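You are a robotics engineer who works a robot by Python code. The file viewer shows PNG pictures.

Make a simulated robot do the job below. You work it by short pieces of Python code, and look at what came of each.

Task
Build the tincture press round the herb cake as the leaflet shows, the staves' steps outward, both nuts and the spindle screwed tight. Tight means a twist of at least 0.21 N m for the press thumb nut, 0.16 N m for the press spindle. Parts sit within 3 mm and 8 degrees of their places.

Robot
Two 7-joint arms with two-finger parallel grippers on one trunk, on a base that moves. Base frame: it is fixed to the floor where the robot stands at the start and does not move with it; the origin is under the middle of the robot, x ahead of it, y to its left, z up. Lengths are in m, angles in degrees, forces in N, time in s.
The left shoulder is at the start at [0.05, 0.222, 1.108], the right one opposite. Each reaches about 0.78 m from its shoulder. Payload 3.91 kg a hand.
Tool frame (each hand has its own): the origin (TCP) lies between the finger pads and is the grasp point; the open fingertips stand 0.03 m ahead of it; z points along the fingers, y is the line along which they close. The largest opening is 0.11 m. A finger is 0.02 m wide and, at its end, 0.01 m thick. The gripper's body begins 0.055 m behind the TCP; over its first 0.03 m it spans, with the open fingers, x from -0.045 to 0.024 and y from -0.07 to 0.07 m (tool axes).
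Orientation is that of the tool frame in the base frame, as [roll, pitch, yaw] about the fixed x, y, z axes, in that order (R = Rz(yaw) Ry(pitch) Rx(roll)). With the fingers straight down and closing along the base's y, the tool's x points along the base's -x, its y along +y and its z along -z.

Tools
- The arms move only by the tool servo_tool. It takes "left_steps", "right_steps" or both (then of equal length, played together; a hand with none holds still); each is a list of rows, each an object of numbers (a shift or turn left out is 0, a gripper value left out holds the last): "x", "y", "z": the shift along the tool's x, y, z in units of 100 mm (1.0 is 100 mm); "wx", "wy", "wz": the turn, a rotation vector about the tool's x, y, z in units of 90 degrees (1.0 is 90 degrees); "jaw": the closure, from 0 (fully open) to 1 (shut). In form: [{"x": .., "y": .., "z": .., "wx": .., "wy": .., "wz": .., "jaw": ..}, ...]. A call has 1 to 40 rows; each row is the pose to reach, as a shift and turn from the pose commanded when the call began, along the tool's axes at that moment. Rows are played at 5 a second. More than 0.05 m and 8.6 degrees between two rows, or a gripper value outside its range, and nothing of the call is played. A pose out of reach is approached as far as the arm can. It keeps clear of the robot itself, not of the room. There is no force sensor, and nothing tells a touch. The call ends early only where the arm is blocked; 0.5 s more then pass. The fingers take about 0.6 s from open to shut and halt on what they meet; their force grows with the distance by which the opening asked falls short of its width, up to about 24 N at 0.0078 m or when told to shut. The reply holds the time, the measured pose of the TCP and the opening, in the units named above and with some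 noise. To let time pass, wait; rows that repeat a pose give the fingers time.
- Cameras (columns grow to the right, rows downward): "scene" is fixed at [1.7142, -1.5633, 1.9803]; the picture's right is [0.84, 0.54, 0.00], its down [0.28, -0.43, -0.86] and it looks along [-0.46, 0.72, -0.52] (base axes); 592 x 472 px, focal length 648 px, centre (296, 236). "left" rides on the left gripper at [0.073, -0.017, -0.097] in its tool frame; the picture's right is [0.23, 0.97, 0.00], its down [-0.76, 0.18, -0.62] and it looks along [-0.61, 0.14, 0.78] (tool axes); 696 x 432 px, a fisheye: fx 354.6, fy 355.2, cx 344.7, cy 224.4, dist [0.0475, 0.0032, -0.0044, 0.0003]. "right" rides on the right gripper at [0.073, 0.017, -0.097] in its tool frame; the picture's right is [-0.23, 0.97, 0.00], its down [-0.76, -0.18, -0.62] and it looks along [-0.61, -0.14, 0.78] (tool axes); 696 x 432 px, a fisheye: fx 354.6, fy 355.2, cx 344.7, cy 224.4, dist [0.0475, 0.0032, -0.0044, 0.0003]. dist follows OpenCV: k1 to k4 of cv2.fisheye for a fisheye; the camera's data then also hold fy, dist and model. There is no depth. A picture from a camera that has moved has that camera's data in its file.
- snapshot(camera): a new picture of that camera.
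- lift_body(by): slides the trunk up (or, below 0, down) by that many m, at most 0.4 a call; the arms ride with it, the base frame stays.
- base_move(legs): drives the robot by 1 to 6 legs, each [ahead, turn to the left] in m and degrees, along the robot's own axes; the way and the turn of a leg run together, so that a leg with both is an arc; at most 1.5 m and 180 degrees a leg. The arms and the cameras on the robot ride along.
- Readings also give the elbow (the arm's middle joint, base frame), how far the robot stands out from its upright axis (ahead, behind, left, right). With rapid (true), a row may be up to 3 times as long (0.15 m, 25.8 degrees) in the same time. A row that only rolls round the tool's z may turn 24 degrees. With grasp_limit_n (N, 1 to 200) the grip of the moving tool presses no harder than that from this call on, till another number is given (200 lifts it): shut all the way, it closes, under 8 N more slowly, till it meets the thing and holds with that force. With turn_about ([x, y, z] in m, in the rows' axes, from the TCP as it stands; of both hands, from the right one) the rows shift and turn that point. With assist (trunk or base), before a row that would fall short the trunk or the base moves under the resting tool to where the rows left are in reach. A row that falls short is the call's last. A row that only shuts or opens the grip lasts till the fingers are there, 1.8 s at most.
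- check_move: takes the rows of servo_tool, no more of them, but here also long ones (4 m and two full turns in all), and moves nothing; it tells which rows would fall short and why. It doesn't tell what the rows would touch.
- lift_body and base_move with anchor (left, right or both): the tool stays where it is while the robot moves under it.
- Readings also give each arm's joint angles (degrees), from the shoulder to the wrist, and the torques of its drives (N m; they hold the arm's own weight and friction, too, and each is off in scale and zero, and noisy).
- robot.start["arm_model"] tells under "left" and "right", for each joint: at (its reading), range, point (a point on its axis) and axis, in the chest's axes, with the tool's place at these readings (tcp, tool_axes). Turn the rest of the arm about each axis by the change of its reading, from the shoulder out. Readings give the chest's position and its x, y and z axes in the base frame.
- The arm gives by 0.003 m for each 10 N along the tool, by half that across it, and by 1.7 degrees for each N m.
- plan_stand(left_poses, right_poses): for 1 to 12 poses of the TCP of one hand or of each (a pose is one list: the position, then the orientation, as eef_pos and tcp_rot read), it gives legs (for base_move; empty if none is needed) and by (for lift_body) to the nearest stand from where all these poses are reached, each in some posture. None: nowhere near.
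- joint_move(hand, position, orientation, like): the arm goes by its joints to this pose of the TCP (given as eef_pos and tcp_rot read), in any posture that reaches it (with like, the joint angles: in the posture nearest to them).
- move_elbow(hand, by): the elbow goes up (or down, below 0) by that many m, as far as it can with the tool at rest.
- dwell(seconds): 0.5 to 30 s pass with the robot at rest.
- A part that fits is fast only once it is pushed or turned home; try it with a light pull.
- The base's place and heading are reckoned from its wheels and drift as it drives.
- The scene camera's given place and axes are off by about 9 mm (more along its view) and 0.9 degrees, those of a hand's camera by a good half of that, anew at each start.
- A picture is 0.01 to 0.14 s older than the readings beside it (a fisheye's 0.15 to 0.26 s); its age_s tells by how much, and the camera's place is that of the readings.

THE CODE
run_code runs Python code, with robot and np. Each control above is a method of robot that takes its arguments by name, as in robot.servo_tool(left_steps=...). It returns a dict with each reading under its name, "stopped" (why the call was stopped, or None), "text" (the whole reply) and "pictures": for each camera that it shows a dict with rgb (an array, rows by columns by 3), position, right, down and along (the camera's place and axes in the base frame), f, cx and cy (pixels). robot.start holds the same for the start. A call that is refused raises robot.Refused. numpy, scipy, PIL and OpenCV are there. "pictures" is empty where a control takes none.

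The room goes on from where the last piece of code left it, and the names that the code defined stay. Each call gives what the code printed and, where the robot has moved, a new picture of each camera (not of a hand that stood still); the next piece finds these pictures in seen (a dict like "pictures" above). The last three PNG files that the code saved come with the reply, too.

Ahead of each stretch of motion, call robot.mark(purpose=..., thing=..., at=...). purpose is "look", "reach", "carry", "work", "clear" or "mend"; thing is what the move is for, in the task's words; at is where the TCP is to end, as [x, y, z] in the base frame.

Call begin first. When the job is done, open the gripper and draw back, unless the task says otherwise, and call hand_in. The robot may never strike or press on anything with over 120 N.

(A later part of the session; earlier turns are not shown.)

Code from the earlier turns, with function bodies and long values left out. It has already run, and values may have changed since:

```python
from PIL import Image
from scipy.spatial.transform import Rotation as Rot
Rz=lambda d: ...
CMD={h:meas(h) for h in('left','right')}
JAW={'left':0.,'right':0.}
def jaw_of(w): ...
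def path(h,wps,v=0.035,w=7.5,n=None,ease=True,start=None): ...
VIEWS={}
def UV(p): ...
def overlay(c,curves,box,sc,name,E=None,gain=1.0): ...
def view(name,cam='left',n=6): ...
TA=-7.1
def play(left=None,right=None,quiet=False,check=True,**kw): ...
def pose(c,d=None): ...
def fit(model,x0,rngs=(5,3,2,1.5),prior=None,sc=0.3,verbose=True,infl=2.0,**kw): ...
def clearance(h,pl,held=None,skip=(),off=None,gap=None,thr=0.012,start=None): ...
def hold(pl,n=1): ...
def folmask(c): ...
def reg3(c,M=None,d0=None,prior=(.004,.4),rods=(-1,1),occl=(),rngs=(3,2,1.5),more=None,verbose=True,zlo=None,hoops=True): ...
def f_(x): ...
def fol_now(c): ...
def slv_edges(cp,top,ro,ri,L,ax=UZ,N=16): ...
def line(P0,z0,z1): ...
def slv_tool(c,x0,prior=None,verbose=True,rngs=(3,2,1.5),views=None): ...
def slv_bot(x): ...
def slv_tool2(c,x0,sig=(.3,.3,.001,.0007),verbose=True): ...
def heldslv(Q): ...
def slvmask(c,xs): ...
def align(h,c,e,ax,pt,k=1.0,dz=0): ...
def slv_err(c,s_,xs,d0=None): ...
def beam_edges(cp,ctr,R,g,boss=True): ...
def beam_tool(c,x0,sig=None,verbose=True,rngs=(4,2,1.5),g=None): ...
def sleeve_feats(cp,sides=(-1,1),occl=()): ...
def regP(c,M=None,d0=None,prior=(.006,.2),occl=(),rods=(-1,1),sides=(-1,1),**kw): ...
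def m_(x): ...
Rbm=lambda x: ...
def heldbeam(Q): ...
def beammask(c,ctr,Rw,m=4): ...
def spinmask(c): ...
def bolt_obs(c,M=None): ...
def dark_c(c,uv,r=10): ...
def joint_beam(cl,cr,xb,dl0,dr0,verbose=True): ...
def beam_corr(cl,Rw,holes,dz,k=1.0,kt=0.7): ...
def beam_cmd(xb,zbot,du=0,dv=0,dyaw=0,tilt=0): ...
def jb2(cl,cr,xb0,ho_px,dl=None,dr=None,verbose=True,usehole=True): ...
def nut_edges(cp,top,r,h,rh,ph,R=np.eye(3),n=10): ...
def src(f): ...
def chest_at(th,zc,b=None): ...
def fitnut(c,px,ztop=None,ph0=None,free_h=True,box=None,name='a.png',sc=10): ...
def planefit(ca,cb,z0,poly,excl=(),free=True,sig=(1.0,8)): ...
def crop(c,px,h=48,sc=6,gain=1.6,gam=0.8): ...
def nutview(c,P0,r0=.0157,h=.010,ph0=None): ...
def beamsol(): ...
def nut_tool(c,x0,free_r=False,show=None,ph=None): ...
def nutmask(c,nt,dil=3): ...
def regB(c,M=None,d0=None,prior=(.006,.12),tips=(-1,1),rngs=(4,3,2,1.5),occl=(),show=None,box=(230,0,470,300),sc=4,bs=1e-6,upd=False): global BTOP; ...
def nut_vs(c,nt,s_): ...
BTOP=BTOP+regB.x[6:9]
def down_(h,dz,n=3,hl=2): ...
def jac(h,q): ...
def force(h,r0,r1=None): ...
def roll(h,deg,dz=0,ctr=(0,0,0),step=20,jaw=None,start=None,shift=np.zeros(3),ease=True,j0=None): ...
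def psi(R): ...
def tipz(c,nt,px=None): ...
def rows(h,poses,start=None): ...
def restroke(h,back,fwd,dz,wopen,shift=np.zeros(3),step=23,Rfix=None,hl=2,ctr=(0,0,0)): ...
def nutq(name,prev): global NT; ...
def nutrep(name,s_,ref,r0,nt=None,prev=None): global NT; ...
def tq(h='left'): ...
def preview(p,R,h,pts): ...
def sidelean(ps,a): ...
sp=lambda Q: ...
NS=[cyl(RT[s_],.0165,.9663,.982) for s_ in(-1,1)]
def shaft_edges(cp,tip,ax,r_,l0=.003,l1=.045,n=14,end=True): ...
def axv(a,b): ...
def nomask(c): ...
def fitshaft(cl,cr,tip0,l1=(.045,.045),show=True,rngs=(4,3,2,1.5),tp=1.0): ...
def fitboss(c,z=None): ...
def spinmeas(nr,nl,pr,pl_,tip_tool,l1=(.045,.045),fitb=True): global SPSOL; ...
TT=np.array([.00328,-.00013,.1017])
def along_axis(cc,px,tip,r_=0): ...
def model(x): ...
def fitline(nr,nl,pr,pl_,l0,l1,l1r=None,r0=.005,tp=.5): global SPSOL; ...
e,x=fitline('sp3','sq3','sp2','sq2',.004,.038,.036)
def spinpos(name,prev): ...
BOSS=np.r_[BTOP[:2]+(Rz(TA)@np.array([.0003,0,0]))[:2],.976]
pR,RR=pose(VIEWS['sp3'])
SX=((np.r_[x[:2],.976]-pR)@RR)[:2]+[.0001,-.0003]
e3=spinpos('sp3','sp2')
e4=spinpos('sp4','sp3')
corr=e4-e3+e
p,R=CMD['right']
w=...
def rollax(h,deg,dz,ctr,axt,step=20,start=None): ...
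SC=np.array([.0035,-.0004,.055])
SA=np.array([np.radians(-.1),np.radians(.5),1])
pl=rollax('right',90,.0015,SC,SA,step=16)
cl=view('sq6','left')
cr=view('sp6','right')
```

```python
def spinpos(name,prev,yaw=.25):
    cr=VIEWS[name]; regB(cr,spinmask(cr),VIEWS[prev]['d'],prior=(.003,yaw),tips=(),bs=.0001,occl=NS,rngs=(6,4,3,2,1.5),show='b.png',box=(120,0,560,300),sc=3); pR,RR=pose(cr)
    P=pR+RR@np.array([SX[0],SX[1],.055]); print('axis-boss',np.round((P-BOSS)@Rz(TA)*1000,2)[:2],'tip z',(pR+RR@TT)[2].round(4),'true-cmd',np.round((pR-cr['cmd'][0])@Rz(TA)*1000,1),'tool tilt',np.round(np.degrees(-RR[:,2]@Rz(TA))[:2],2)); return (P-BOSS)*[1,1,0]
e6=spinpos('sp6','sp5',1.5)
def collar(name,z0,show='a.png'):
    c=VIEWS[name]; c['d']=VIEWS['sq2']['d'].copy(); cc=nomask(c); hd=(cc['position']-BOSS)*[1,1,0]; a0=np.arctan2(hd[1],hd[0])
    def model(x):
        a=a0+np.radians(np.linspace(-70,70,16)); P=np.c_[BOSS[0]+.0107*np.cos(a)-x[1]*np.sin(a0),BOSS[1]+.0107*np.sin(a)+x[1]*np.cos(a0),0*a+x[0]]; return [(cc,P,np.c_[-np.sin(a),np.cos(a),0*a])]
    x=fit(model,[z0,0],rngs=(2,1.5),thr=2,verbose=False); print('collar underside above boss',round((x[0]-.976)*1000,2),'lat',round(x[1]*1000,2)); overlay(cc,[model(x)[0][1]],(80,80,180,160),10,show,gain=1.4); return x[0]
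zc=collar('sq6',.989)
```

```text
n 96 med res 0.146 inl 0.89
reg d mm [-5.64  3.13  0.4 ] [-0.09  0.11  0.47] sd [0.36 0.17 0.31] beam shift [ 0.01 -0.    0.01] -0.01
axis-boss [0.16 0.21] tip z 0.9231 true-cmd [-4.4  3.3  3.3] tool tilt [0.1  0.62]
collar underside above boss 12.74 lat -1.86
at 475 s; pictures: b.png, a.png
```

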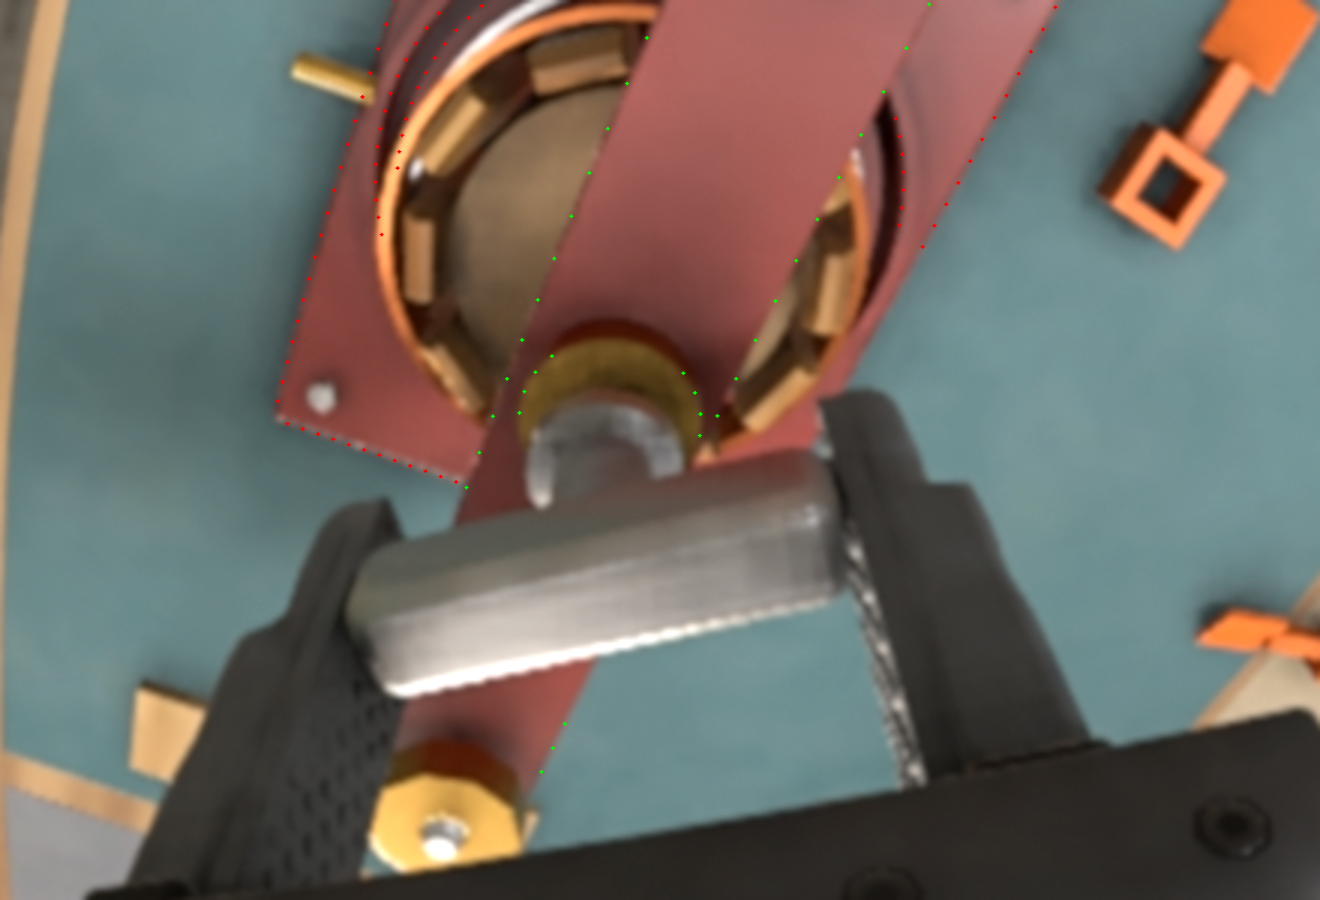

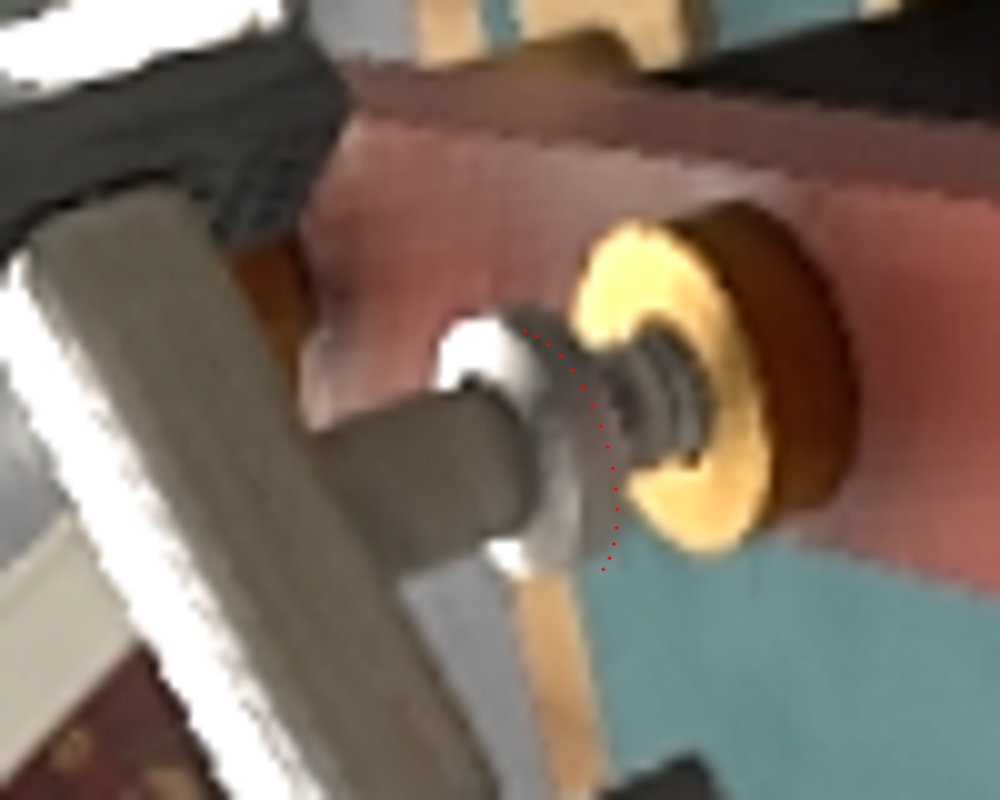

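```python
SC=np.array([.0046,.0009,.055]); sh=Rz(TA)@np.array([.0013,-.0021,0])
pl=rollax('right',238,.0008,SC,SA,step=21); pl=[(p+sh*min(1,(i+1)/3),R,j) for i,(p,R,j) in enumerate(pl)]
play(right=hold(pl,2)); print(tq('right')); force('right',VIEWS['sp4']['r'])
cl=view('sq7','left'); cr=view('sp7','right'); e7=spinpos('sp7','sp5',.5)
Image.fromarray(np.hstack([crop(cl,(130,115),60,7,1.5,.85),crop(cr,(327,150),100,4,1.3,.9)[:840,:840] if False else crop(cr,(327,135),60,7,1.3,.9)])).save('a.png')
```

```text
Traceback (most recent call last):
  File "code257", line 4, in <module>
    play(right=hold(pl,2)); print(tq('right')); force('right',VIEWS['sp4']['r'])
    ~~~~^^^^^^^^^^^^^^^^^^
  File "code53", line 14, in play
    r=robot.servo_tool(**a_,**kw)
Refused: row 2 steps farther than a row can; nothing moved
at 475 s; pictures: scene
```

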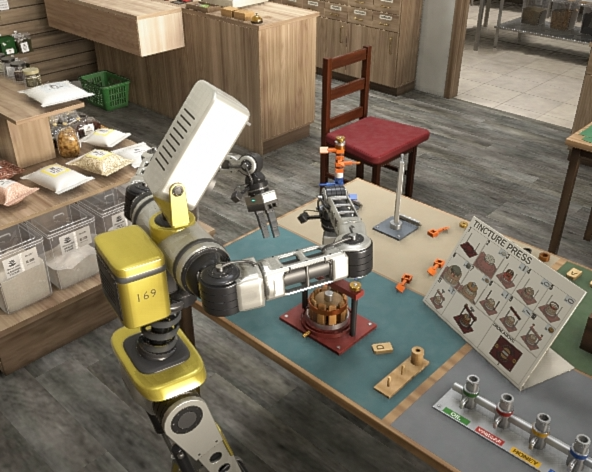

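```python
p,R=CMD['right']; R1=R@Rot.from_rotvec(SA*7,degrees=True).as_matrix(); p1=p+R@SC-R1@SC+sh
pl=[(p1,R1,1.0)]+rollax('right',231,.0008,SC,SA,step=20,start=(p1,R1)); print([round(np.linalg.norm(a[0]-b[0])*1000,2) for a,b in zip(pl,pl[1:])])
play(right=hold(pl,2)); print(tq('right')); force('right',VIEWS['sp4']['r'])
cl=view('sq7','left'); cr=view('sp7','right'); e7=spinpos('sp7','sp5',.5)
Image.fromarray(np.hstack([crop(cl,(130,115),60,7,1.5,.85),crop(cr,(327,135),60,7,1.3,.9)])).save('a.png')
```

```text
[np.float64(0.87), np.float64(1.58), np.float64(1.58), np.float64(1.58), np.float64(1.58), np.float64(1.58), np.float64(1.58), np.float64(1.58), np.float64(1.58), np.float64(1.58), np.float64(1.58), np.float64(1.58), np.float64(0.71)]
t 477.9 stopped None base [0.849, -0.7018, 68.7] chest [0.8494, -0.7019, 1.2044]
  right [1.0335, -0.2698, 1.0231] [-179.5, 0.0, -28.5] gap 0.0598 q [99.9, 13.4, -102.0, 82.8, -79.6, 81.6, 165.0] tau [11.6, -0.62, 4.97, -0.52, 0.46, 0.04, -0.01] elb [1.2247, -0.4822, 1.2514]
  err mm (table axes) right [-0.4  1.5  2.4] deg [ 0.37 -0.13  0.12]
(-0.01, 0.12, 0.0598, 165.0)
force on hand (table axes) N [ 1.7 -3.8  5. ] torque [ 1.01  0.08 -0.01]
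n 88 med res 0.17 inl 0.84
reg d mm [-5.03  2.1  -0.45] [ 0.02 -0.31  0.26] sd [0.34 0.33 0.58] beam shift [ 0.01 -0.   -0.  ] 0.0
axis-boss [-0.81  0.41] tip z 0.9207 true-cmd [-5.   3.3  1.7] tool tilt [-0.5  -0.48]
at 478 s; pictures: scene, right, b.png, a.png
```

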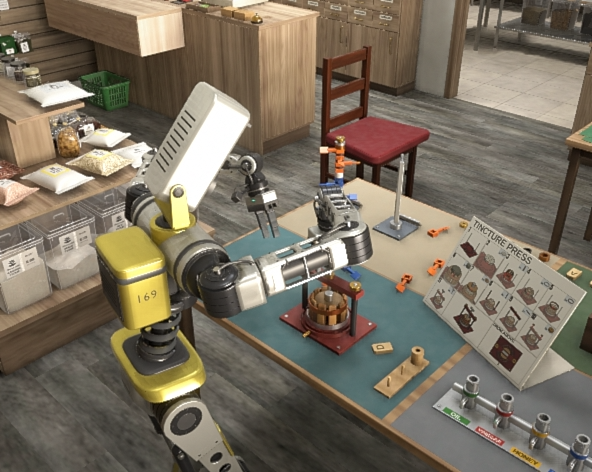

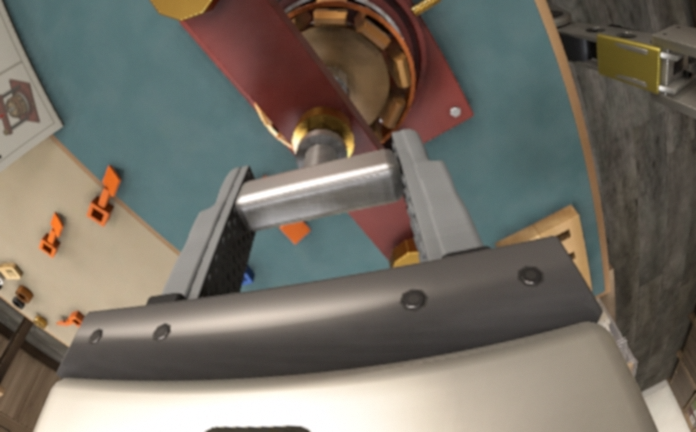

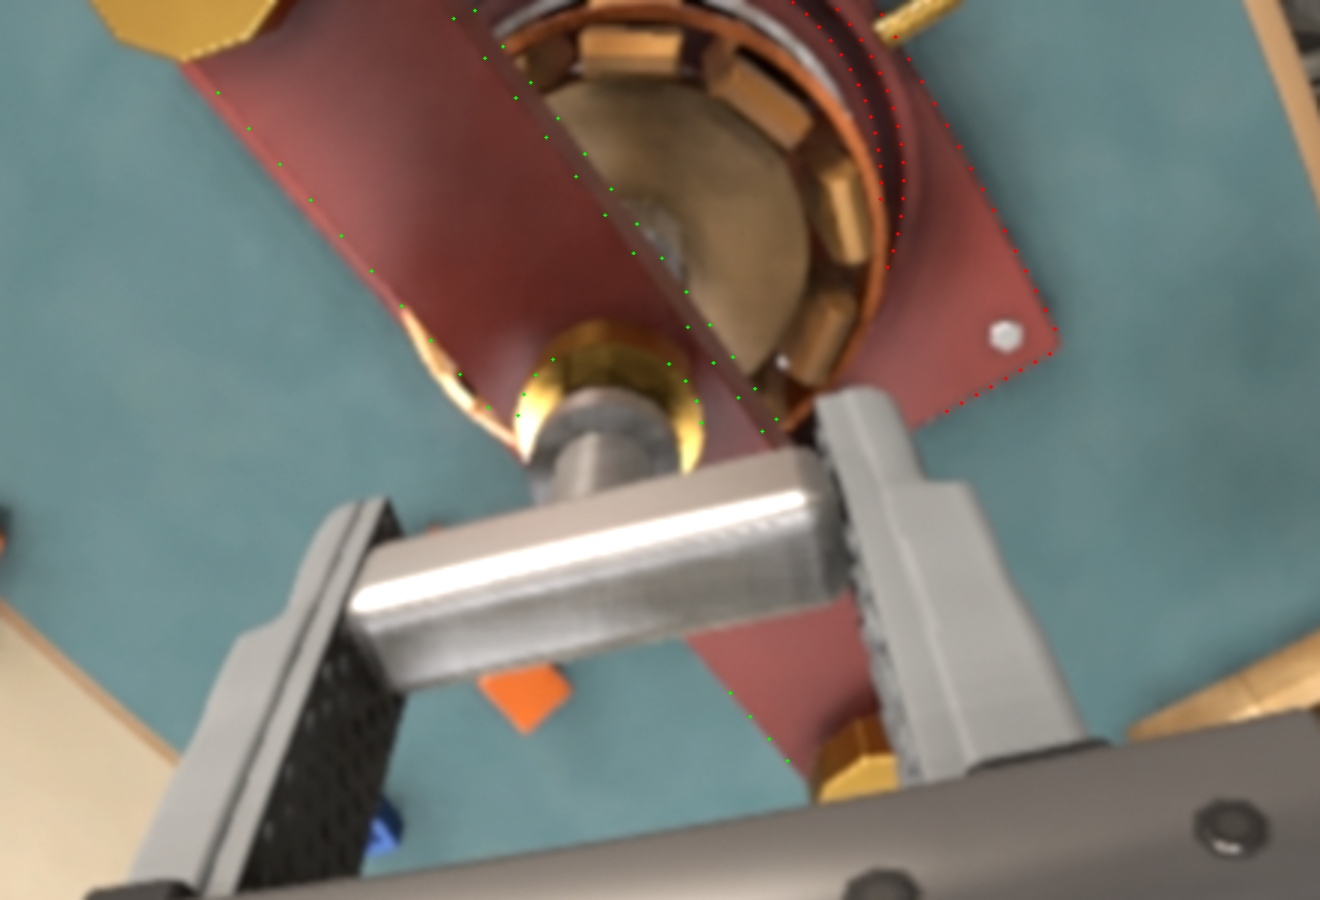

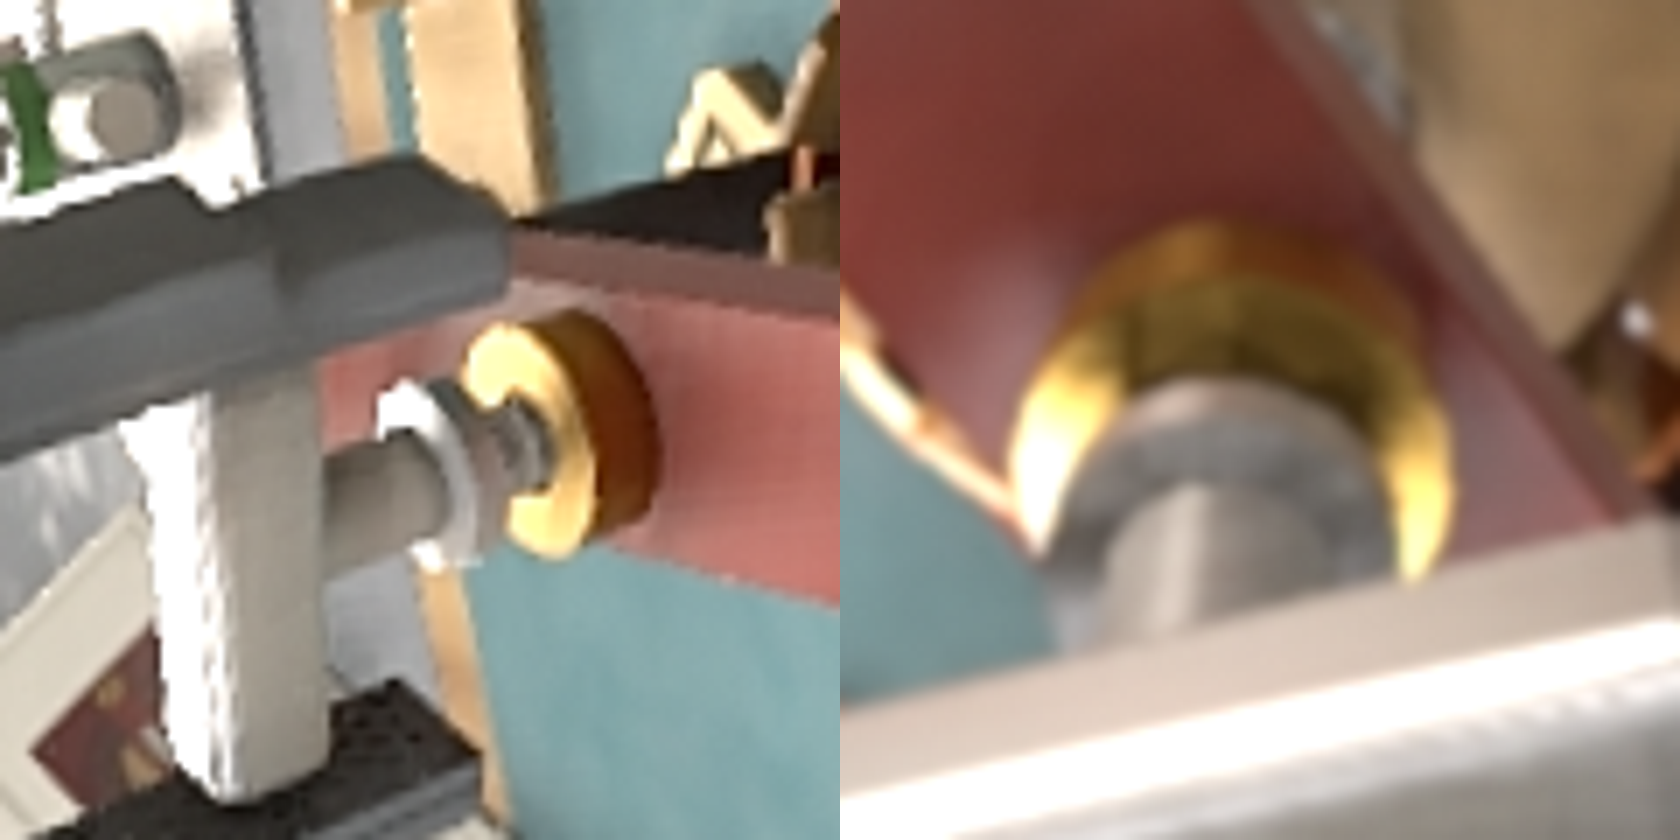

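```python
p5,R5=VIEWS['sp5']['cmd']; p,R=CMD['right']; A5=p5+R5@SC; A7=p+R@SC; print(UV(A5).round(4),UV(A7).round(4))
axw=R@SA/np.linalg.norm(SA); print('axis tilt cmd',np.round(np.degrees(-axw@Rz(TA))[:2],2))
Rv=Rot.from_rotvec(np.cross(R[:,2],axw)).as_matrix()@R; A=(A5+A7)/2+Rz(TA)@np.array([.0001,-.0004,0]); pc=np.r_[(A-axw*.055)[:2],p[2]+.0012]
print('shift',np.round((pc-p)@Rz(TA)*1000,1))
def spstroke(back,fwd,pc=None,Rv=None,wopen=.078,hl=0,step=23):
    p,R=CMD['right']; jo=jaw_of(wopen); pl=[(p,R,jo)]; b=back
    if pc is not None: pl+=[(pc,Rv@Rz(-7),jo)]; b-=7
    pl+=roll('right',-b,0,step=step,jaw=jo,start=pl[-1][:2]); p1,R1,_=pl[-1]
    pl+=[(p1,R1,jo),(p1,R1,1.0)]
    if fwd: pl+=roll('right',fwd,.003*fwd/360,step=step,jaw=1.0,start=(p1,R1))
    return hold(pl,hl)
pl=spstroke(180,180,pc,Rv,hl=2); print(len(pl)); clearance('right',pl,off=Rz(TA)@np.array([-.005,.0025,.0015]),thr=.03)
play(right=pl); TOT=328+180; print(tq('right')); force('right',VIEWS['sp4']['r'])
cl=view('sq8','left'); cr=view('sp8','right')
Image.fromarray(np.hstack([crop(cl,(130,115),60,7,1.5,.85),crop(cr,(322,165),105,4,1.3,.9)])).save('a.png')
```

```text
[[0.5589 0.1932 0.968 ]] [[0.5589 0.1931 0.9657]]
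axis tilt cmd [0.23 0.33]
shift [ 4.3 -2.5  1.2]
24
rows 24 clearance: {'beam': (14.9, 'f+', 21), 'nutW': (28.1, 'f-', 6), 'nutE': (28.6, 'f+', 6)}
t 483.6 stopped None base [0.849, -0.7018, 68.7] chest [0.8489, -0.7011, 1.2029]
  right [1.0389, -0.2728, 1.0216] [-179.9, 0.1, -28.5] gap 0.0598 q [100.3, 14.3, -102.6, 83.4, -79.0, 81.2, 164.5] tau [12.61, -0.31, 6.24, -0.34, 0.77, -0.19, 0.01] elb [1.2293, -0.4866, 1.2508]
  err mm (table axes) right [1.  1.7 1.2] deg [ 0.46 -0.17  0.12]
(0.01, 0.12, 0.0598, 164.5)
force on hand (table axes) N [ 1.2 -1.9  1.9] torque [ 0.78 -0.38  0.  ]
at 484 s; pictures: scene, right, a.png
```

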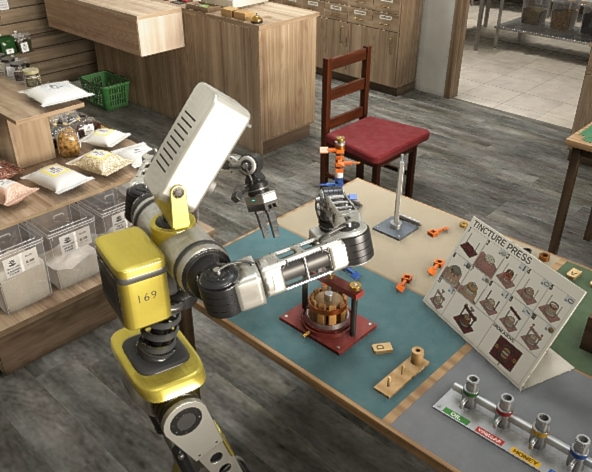

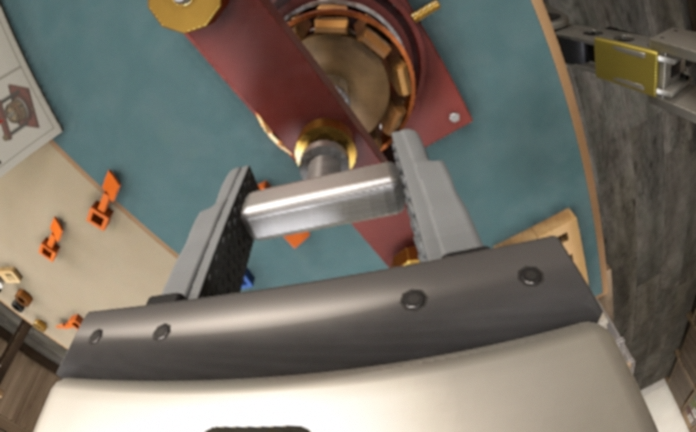

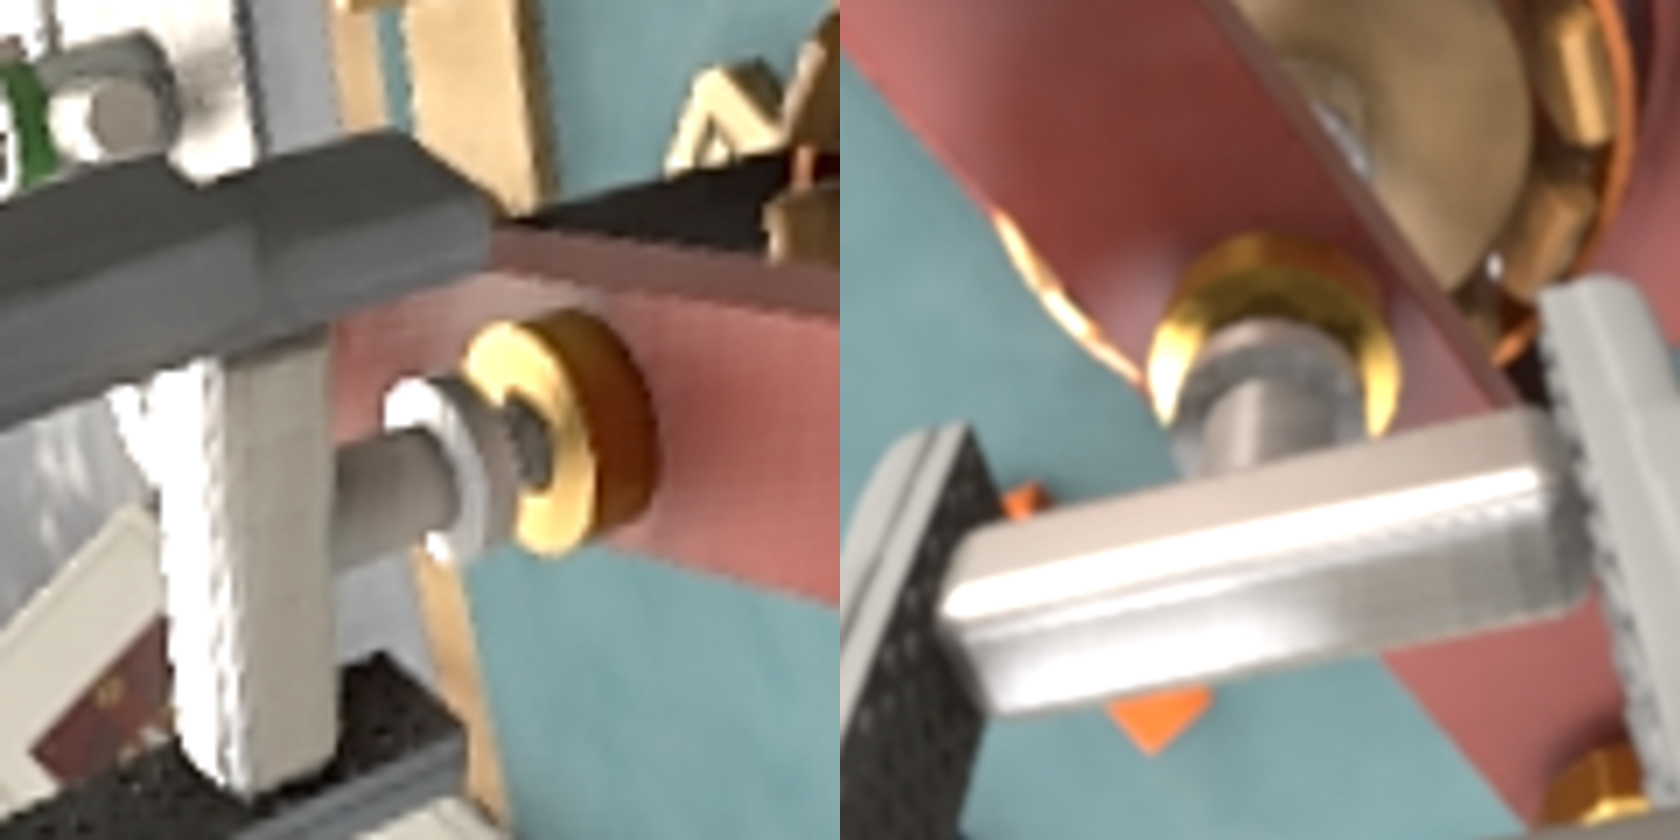

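```python
for i in range(4):
    t,lag,gap,_=tq('right')
    if t>.1 or lag>.5 or abs(gap-.06)>.001: break
    play(right=spstroke(180,180,hl=2 if i==3 else 0),quiet=True); TOT+=180; print(TOT,tq('right')); force('right',VIEWS['sp4']['r'])
cl=view('sq9','left'); cr=view('sp9','right')
Image.fromarray(np.hstack([crop(cl,(130,115),60,7,1.5,.85),crop(cr,(322,165),105,4,1.3,.9)])).save('a.png')
Image.fromarray(np.vstack([np.hstack([crop(VIEWS[n],(145,118),25,14,1.5,.85) for n in('sq7','sq8')]),np.hstack([crop(cl,(145,118),25,14,1.5,.85),crop(cl,(200,90),25,14,1.5,.85)])])).save('b.png')
```

```text
688 (0.05, 0.22, 0.0598, 164.5)
force on hand (table axes) N [ 2.2 -2.2  1.9] torque [ 0.85 -0.09  0.04]
868 (0.05, 0.02, 0.0598, 164.7)
force on hand (table axes) N [ 3.  -4.4  2.9] torque [1.01 0.09 0.04]
1048 (0.08, 0.22, 0.0598, 164.7)
force on hand (table axes) N [ 3.2 -1.3  2.4] torque [0.68 0.27 0.07]
1228 (-0.03, 0.22, 0.0598, 164.6)
force on hand (table axes) N [ 2.1 -2.1  2.2] torque [ 0.7  -0.1  -0.04]
at 505 s; pictures: scene, right, a.png, b.png
```

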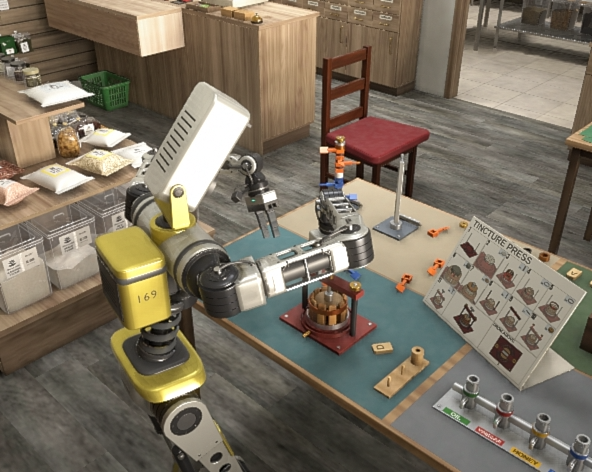

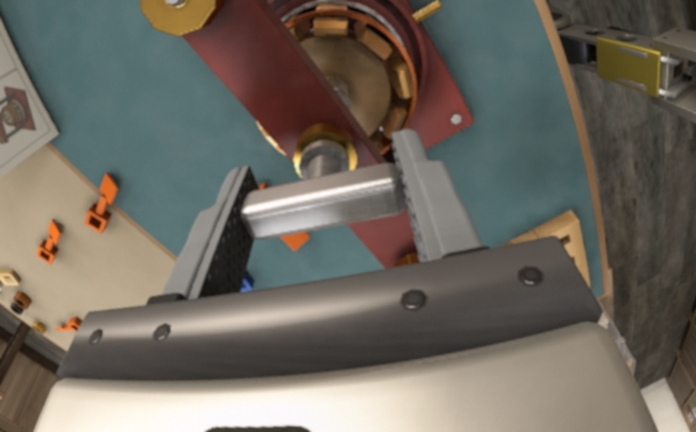

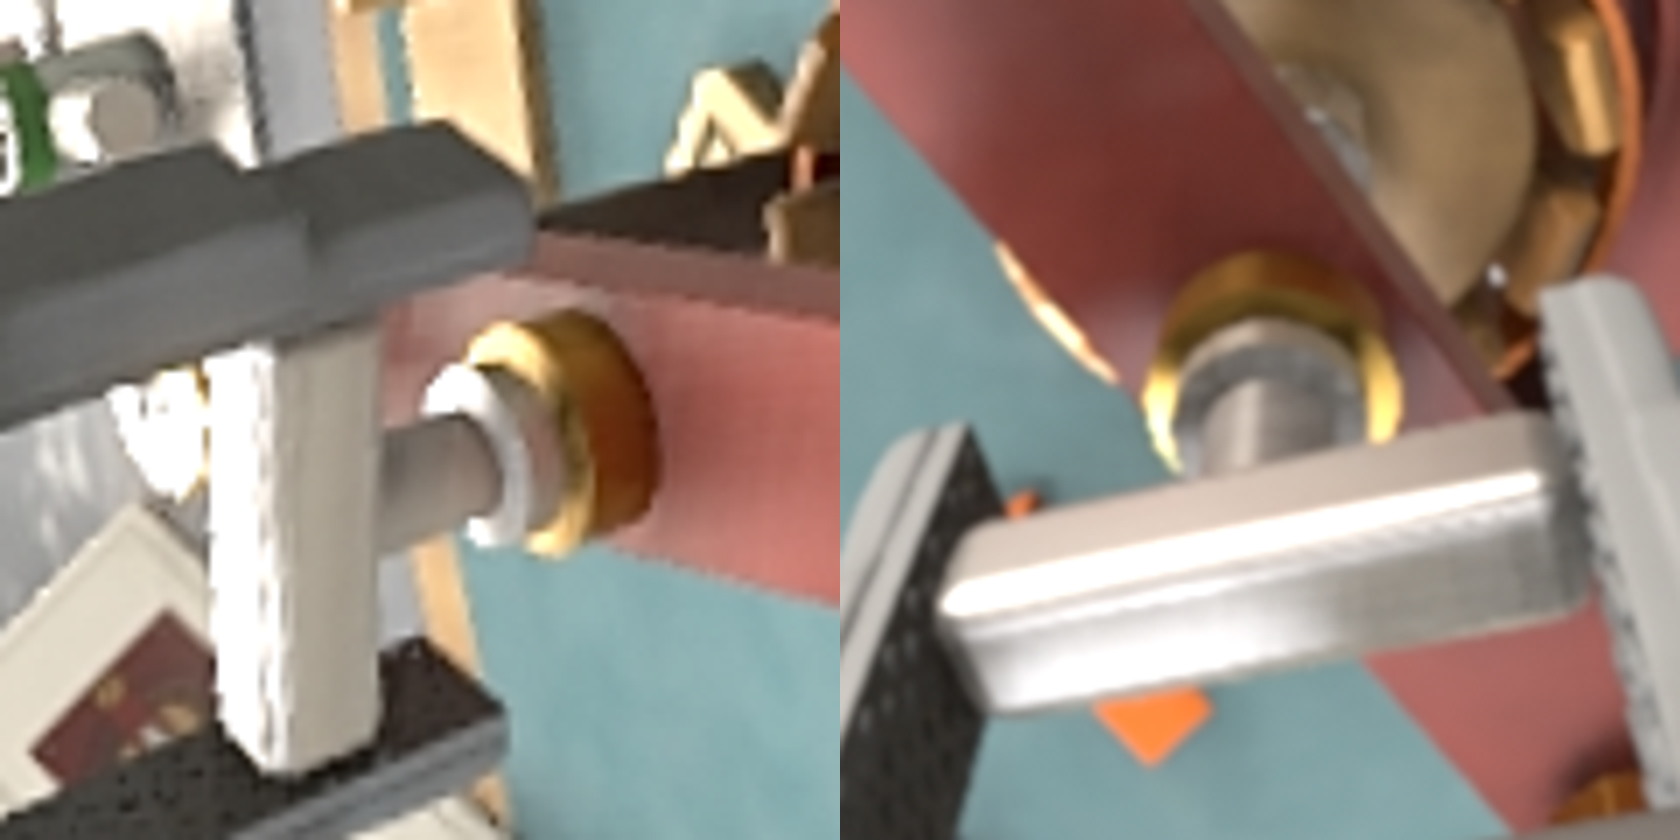

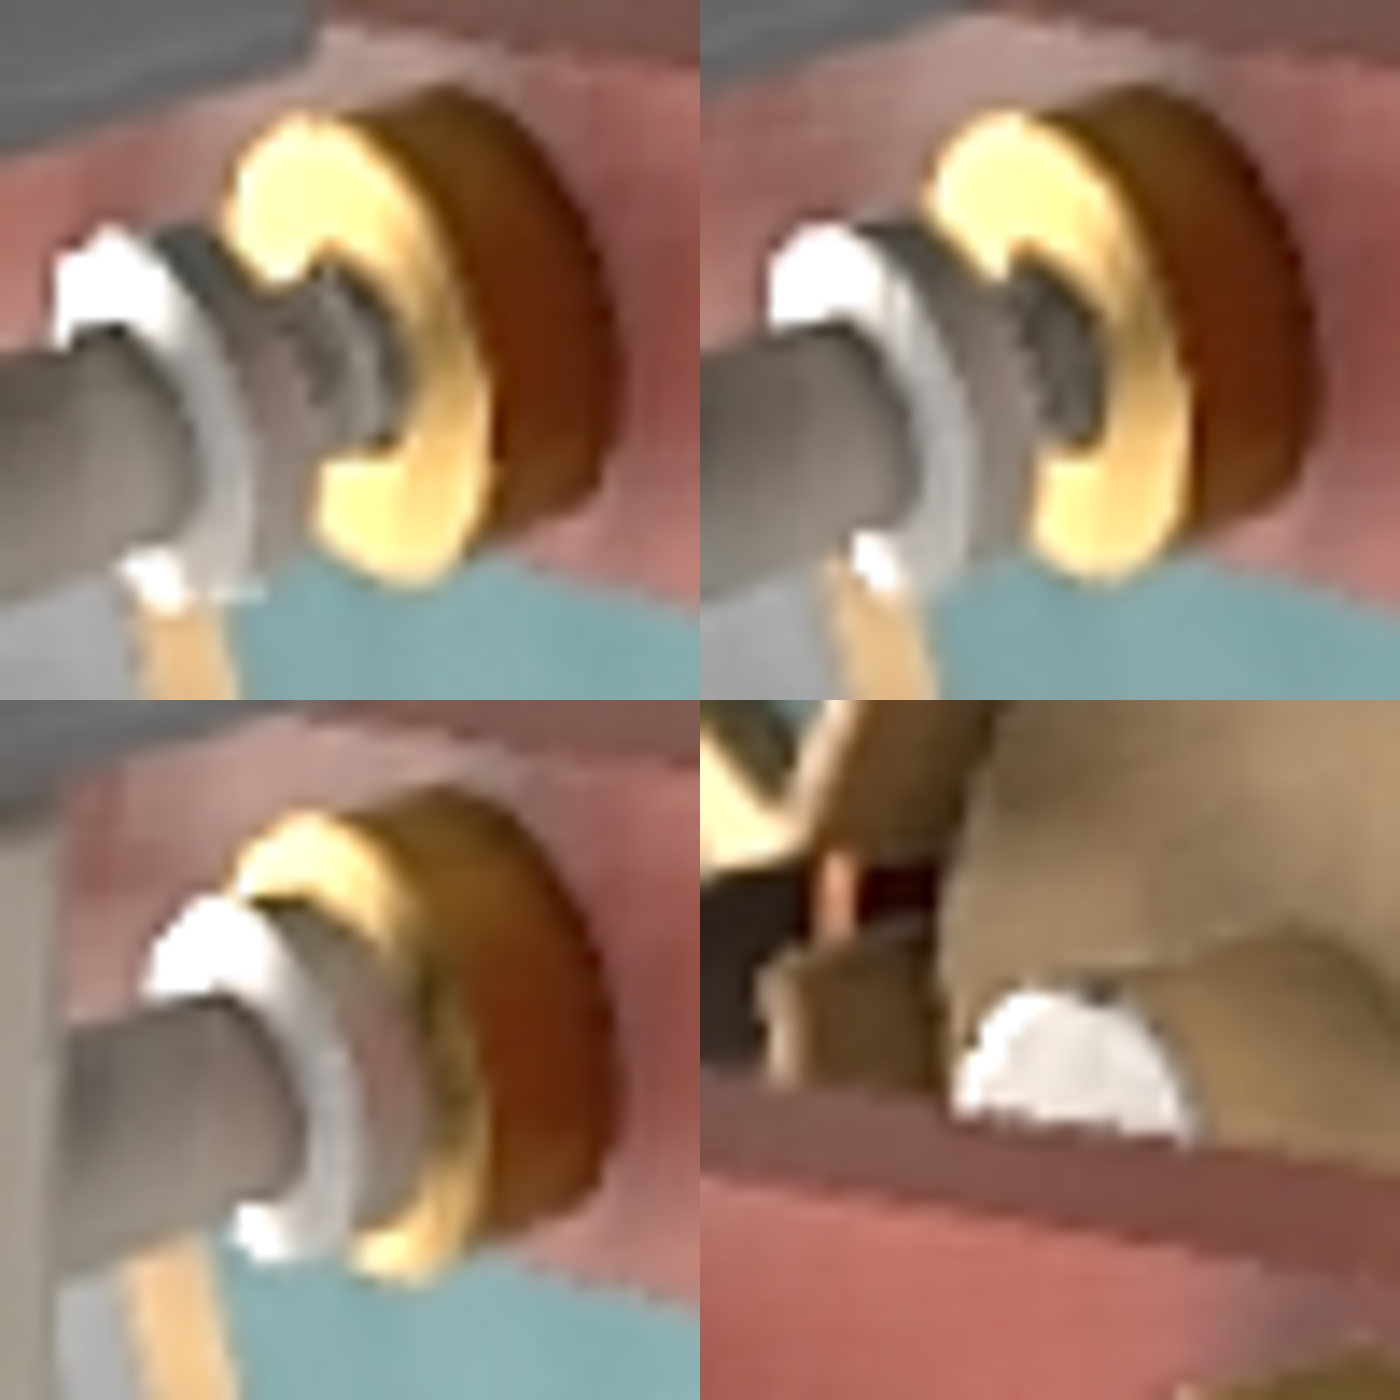

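```python
play(right=spstroke(180,160),quiet=True); TOT+=160; print(TOT,tq('right'))
if tq('right')[0]<.12:
    play(right=spstroke(180,42,step=14),quiet=True); TOT+=42; print(TOT,tq('right'))
cl=view('sq10','left'); cr=view('sp10','right'); print('handle dir',(psi(CMD['right'][1])-90)%180)
Image.fromarray(np.hstack([crop(cl,(130,115),60,7,1.5,.85),crop(cr,(322,165),105,4,1.3,.9)])).save('a.png')
```

```text
1388 (0.08, 0.12, 0.0598, 144.9)
1430 (0.31, 0.52, 0.0598, 6.9)
handle dir 45.99821366533109
at 515 s; pictures: scene, right, a.png
```

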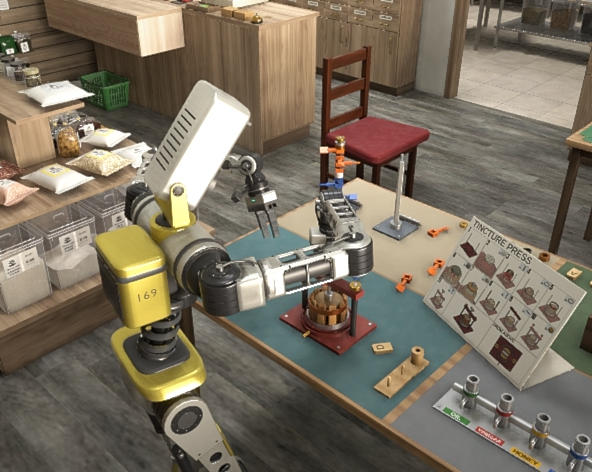

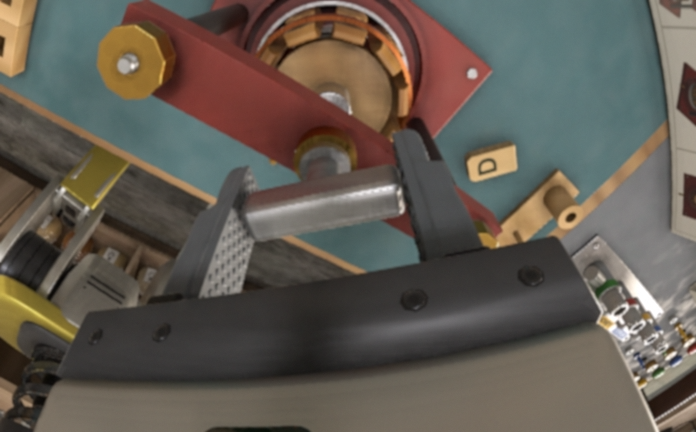

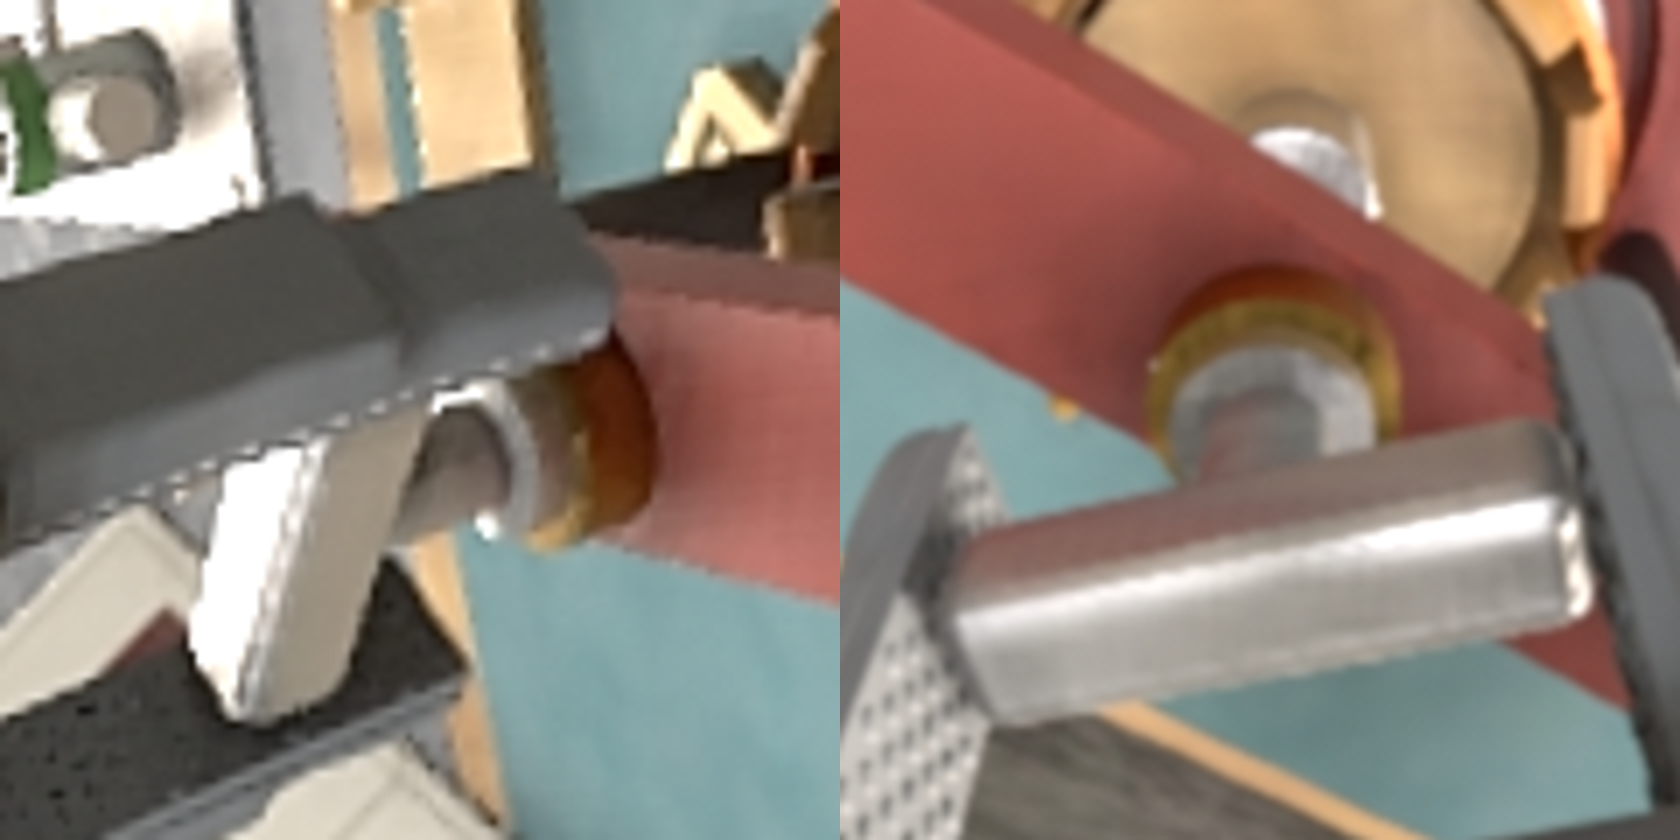

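```python
play(right=hold(roll('right',4,0,step=2,ease=False),2)); TOT+=4; print(TOT,tq('right')); force('right',VIEWS['sp4']['r'])
cl=view('sq11','left'); cr=view('sp11','right')
Image.fromarray(np.hstack([crop(VIEWS[n],(322,165),105,4,1.3,.9) for n in('sp10','sp11')])).save('a.png')
Image.fromarray(crop(cl,(230,100),130,4,1.5,.85)).save('b.png')
```

```text
t 516.3 stopped None base [0.849, -0.7018, 68.7] chest [0.8492, -0.7015, 1.2074]
  right [1.0374, -0.2721, 1.0127] [-180.0, -0.1, 126.1] gap 0.0598 q [93.9, 14.9, -96.1, 83.2, -85.7, 85.3, 10.7] tau [12.53, 0.26, 5.44, 0.38, 0.66, 0.49, 0.3] elb [1.2336, -0.4819, 1.2266]
  err mm (table axes) right [-0.6  2.2 -0. ] deg [ 0.4  -0.16  0.72]
1434 (0.3, 0.72, 0.0598, 10.7)
force on hand (table axes) N [-0.6  4.   1.8] torque [-0.01 -0.09  0.29]
at 516 s; pictures: scene, right, a.png, b.png
```

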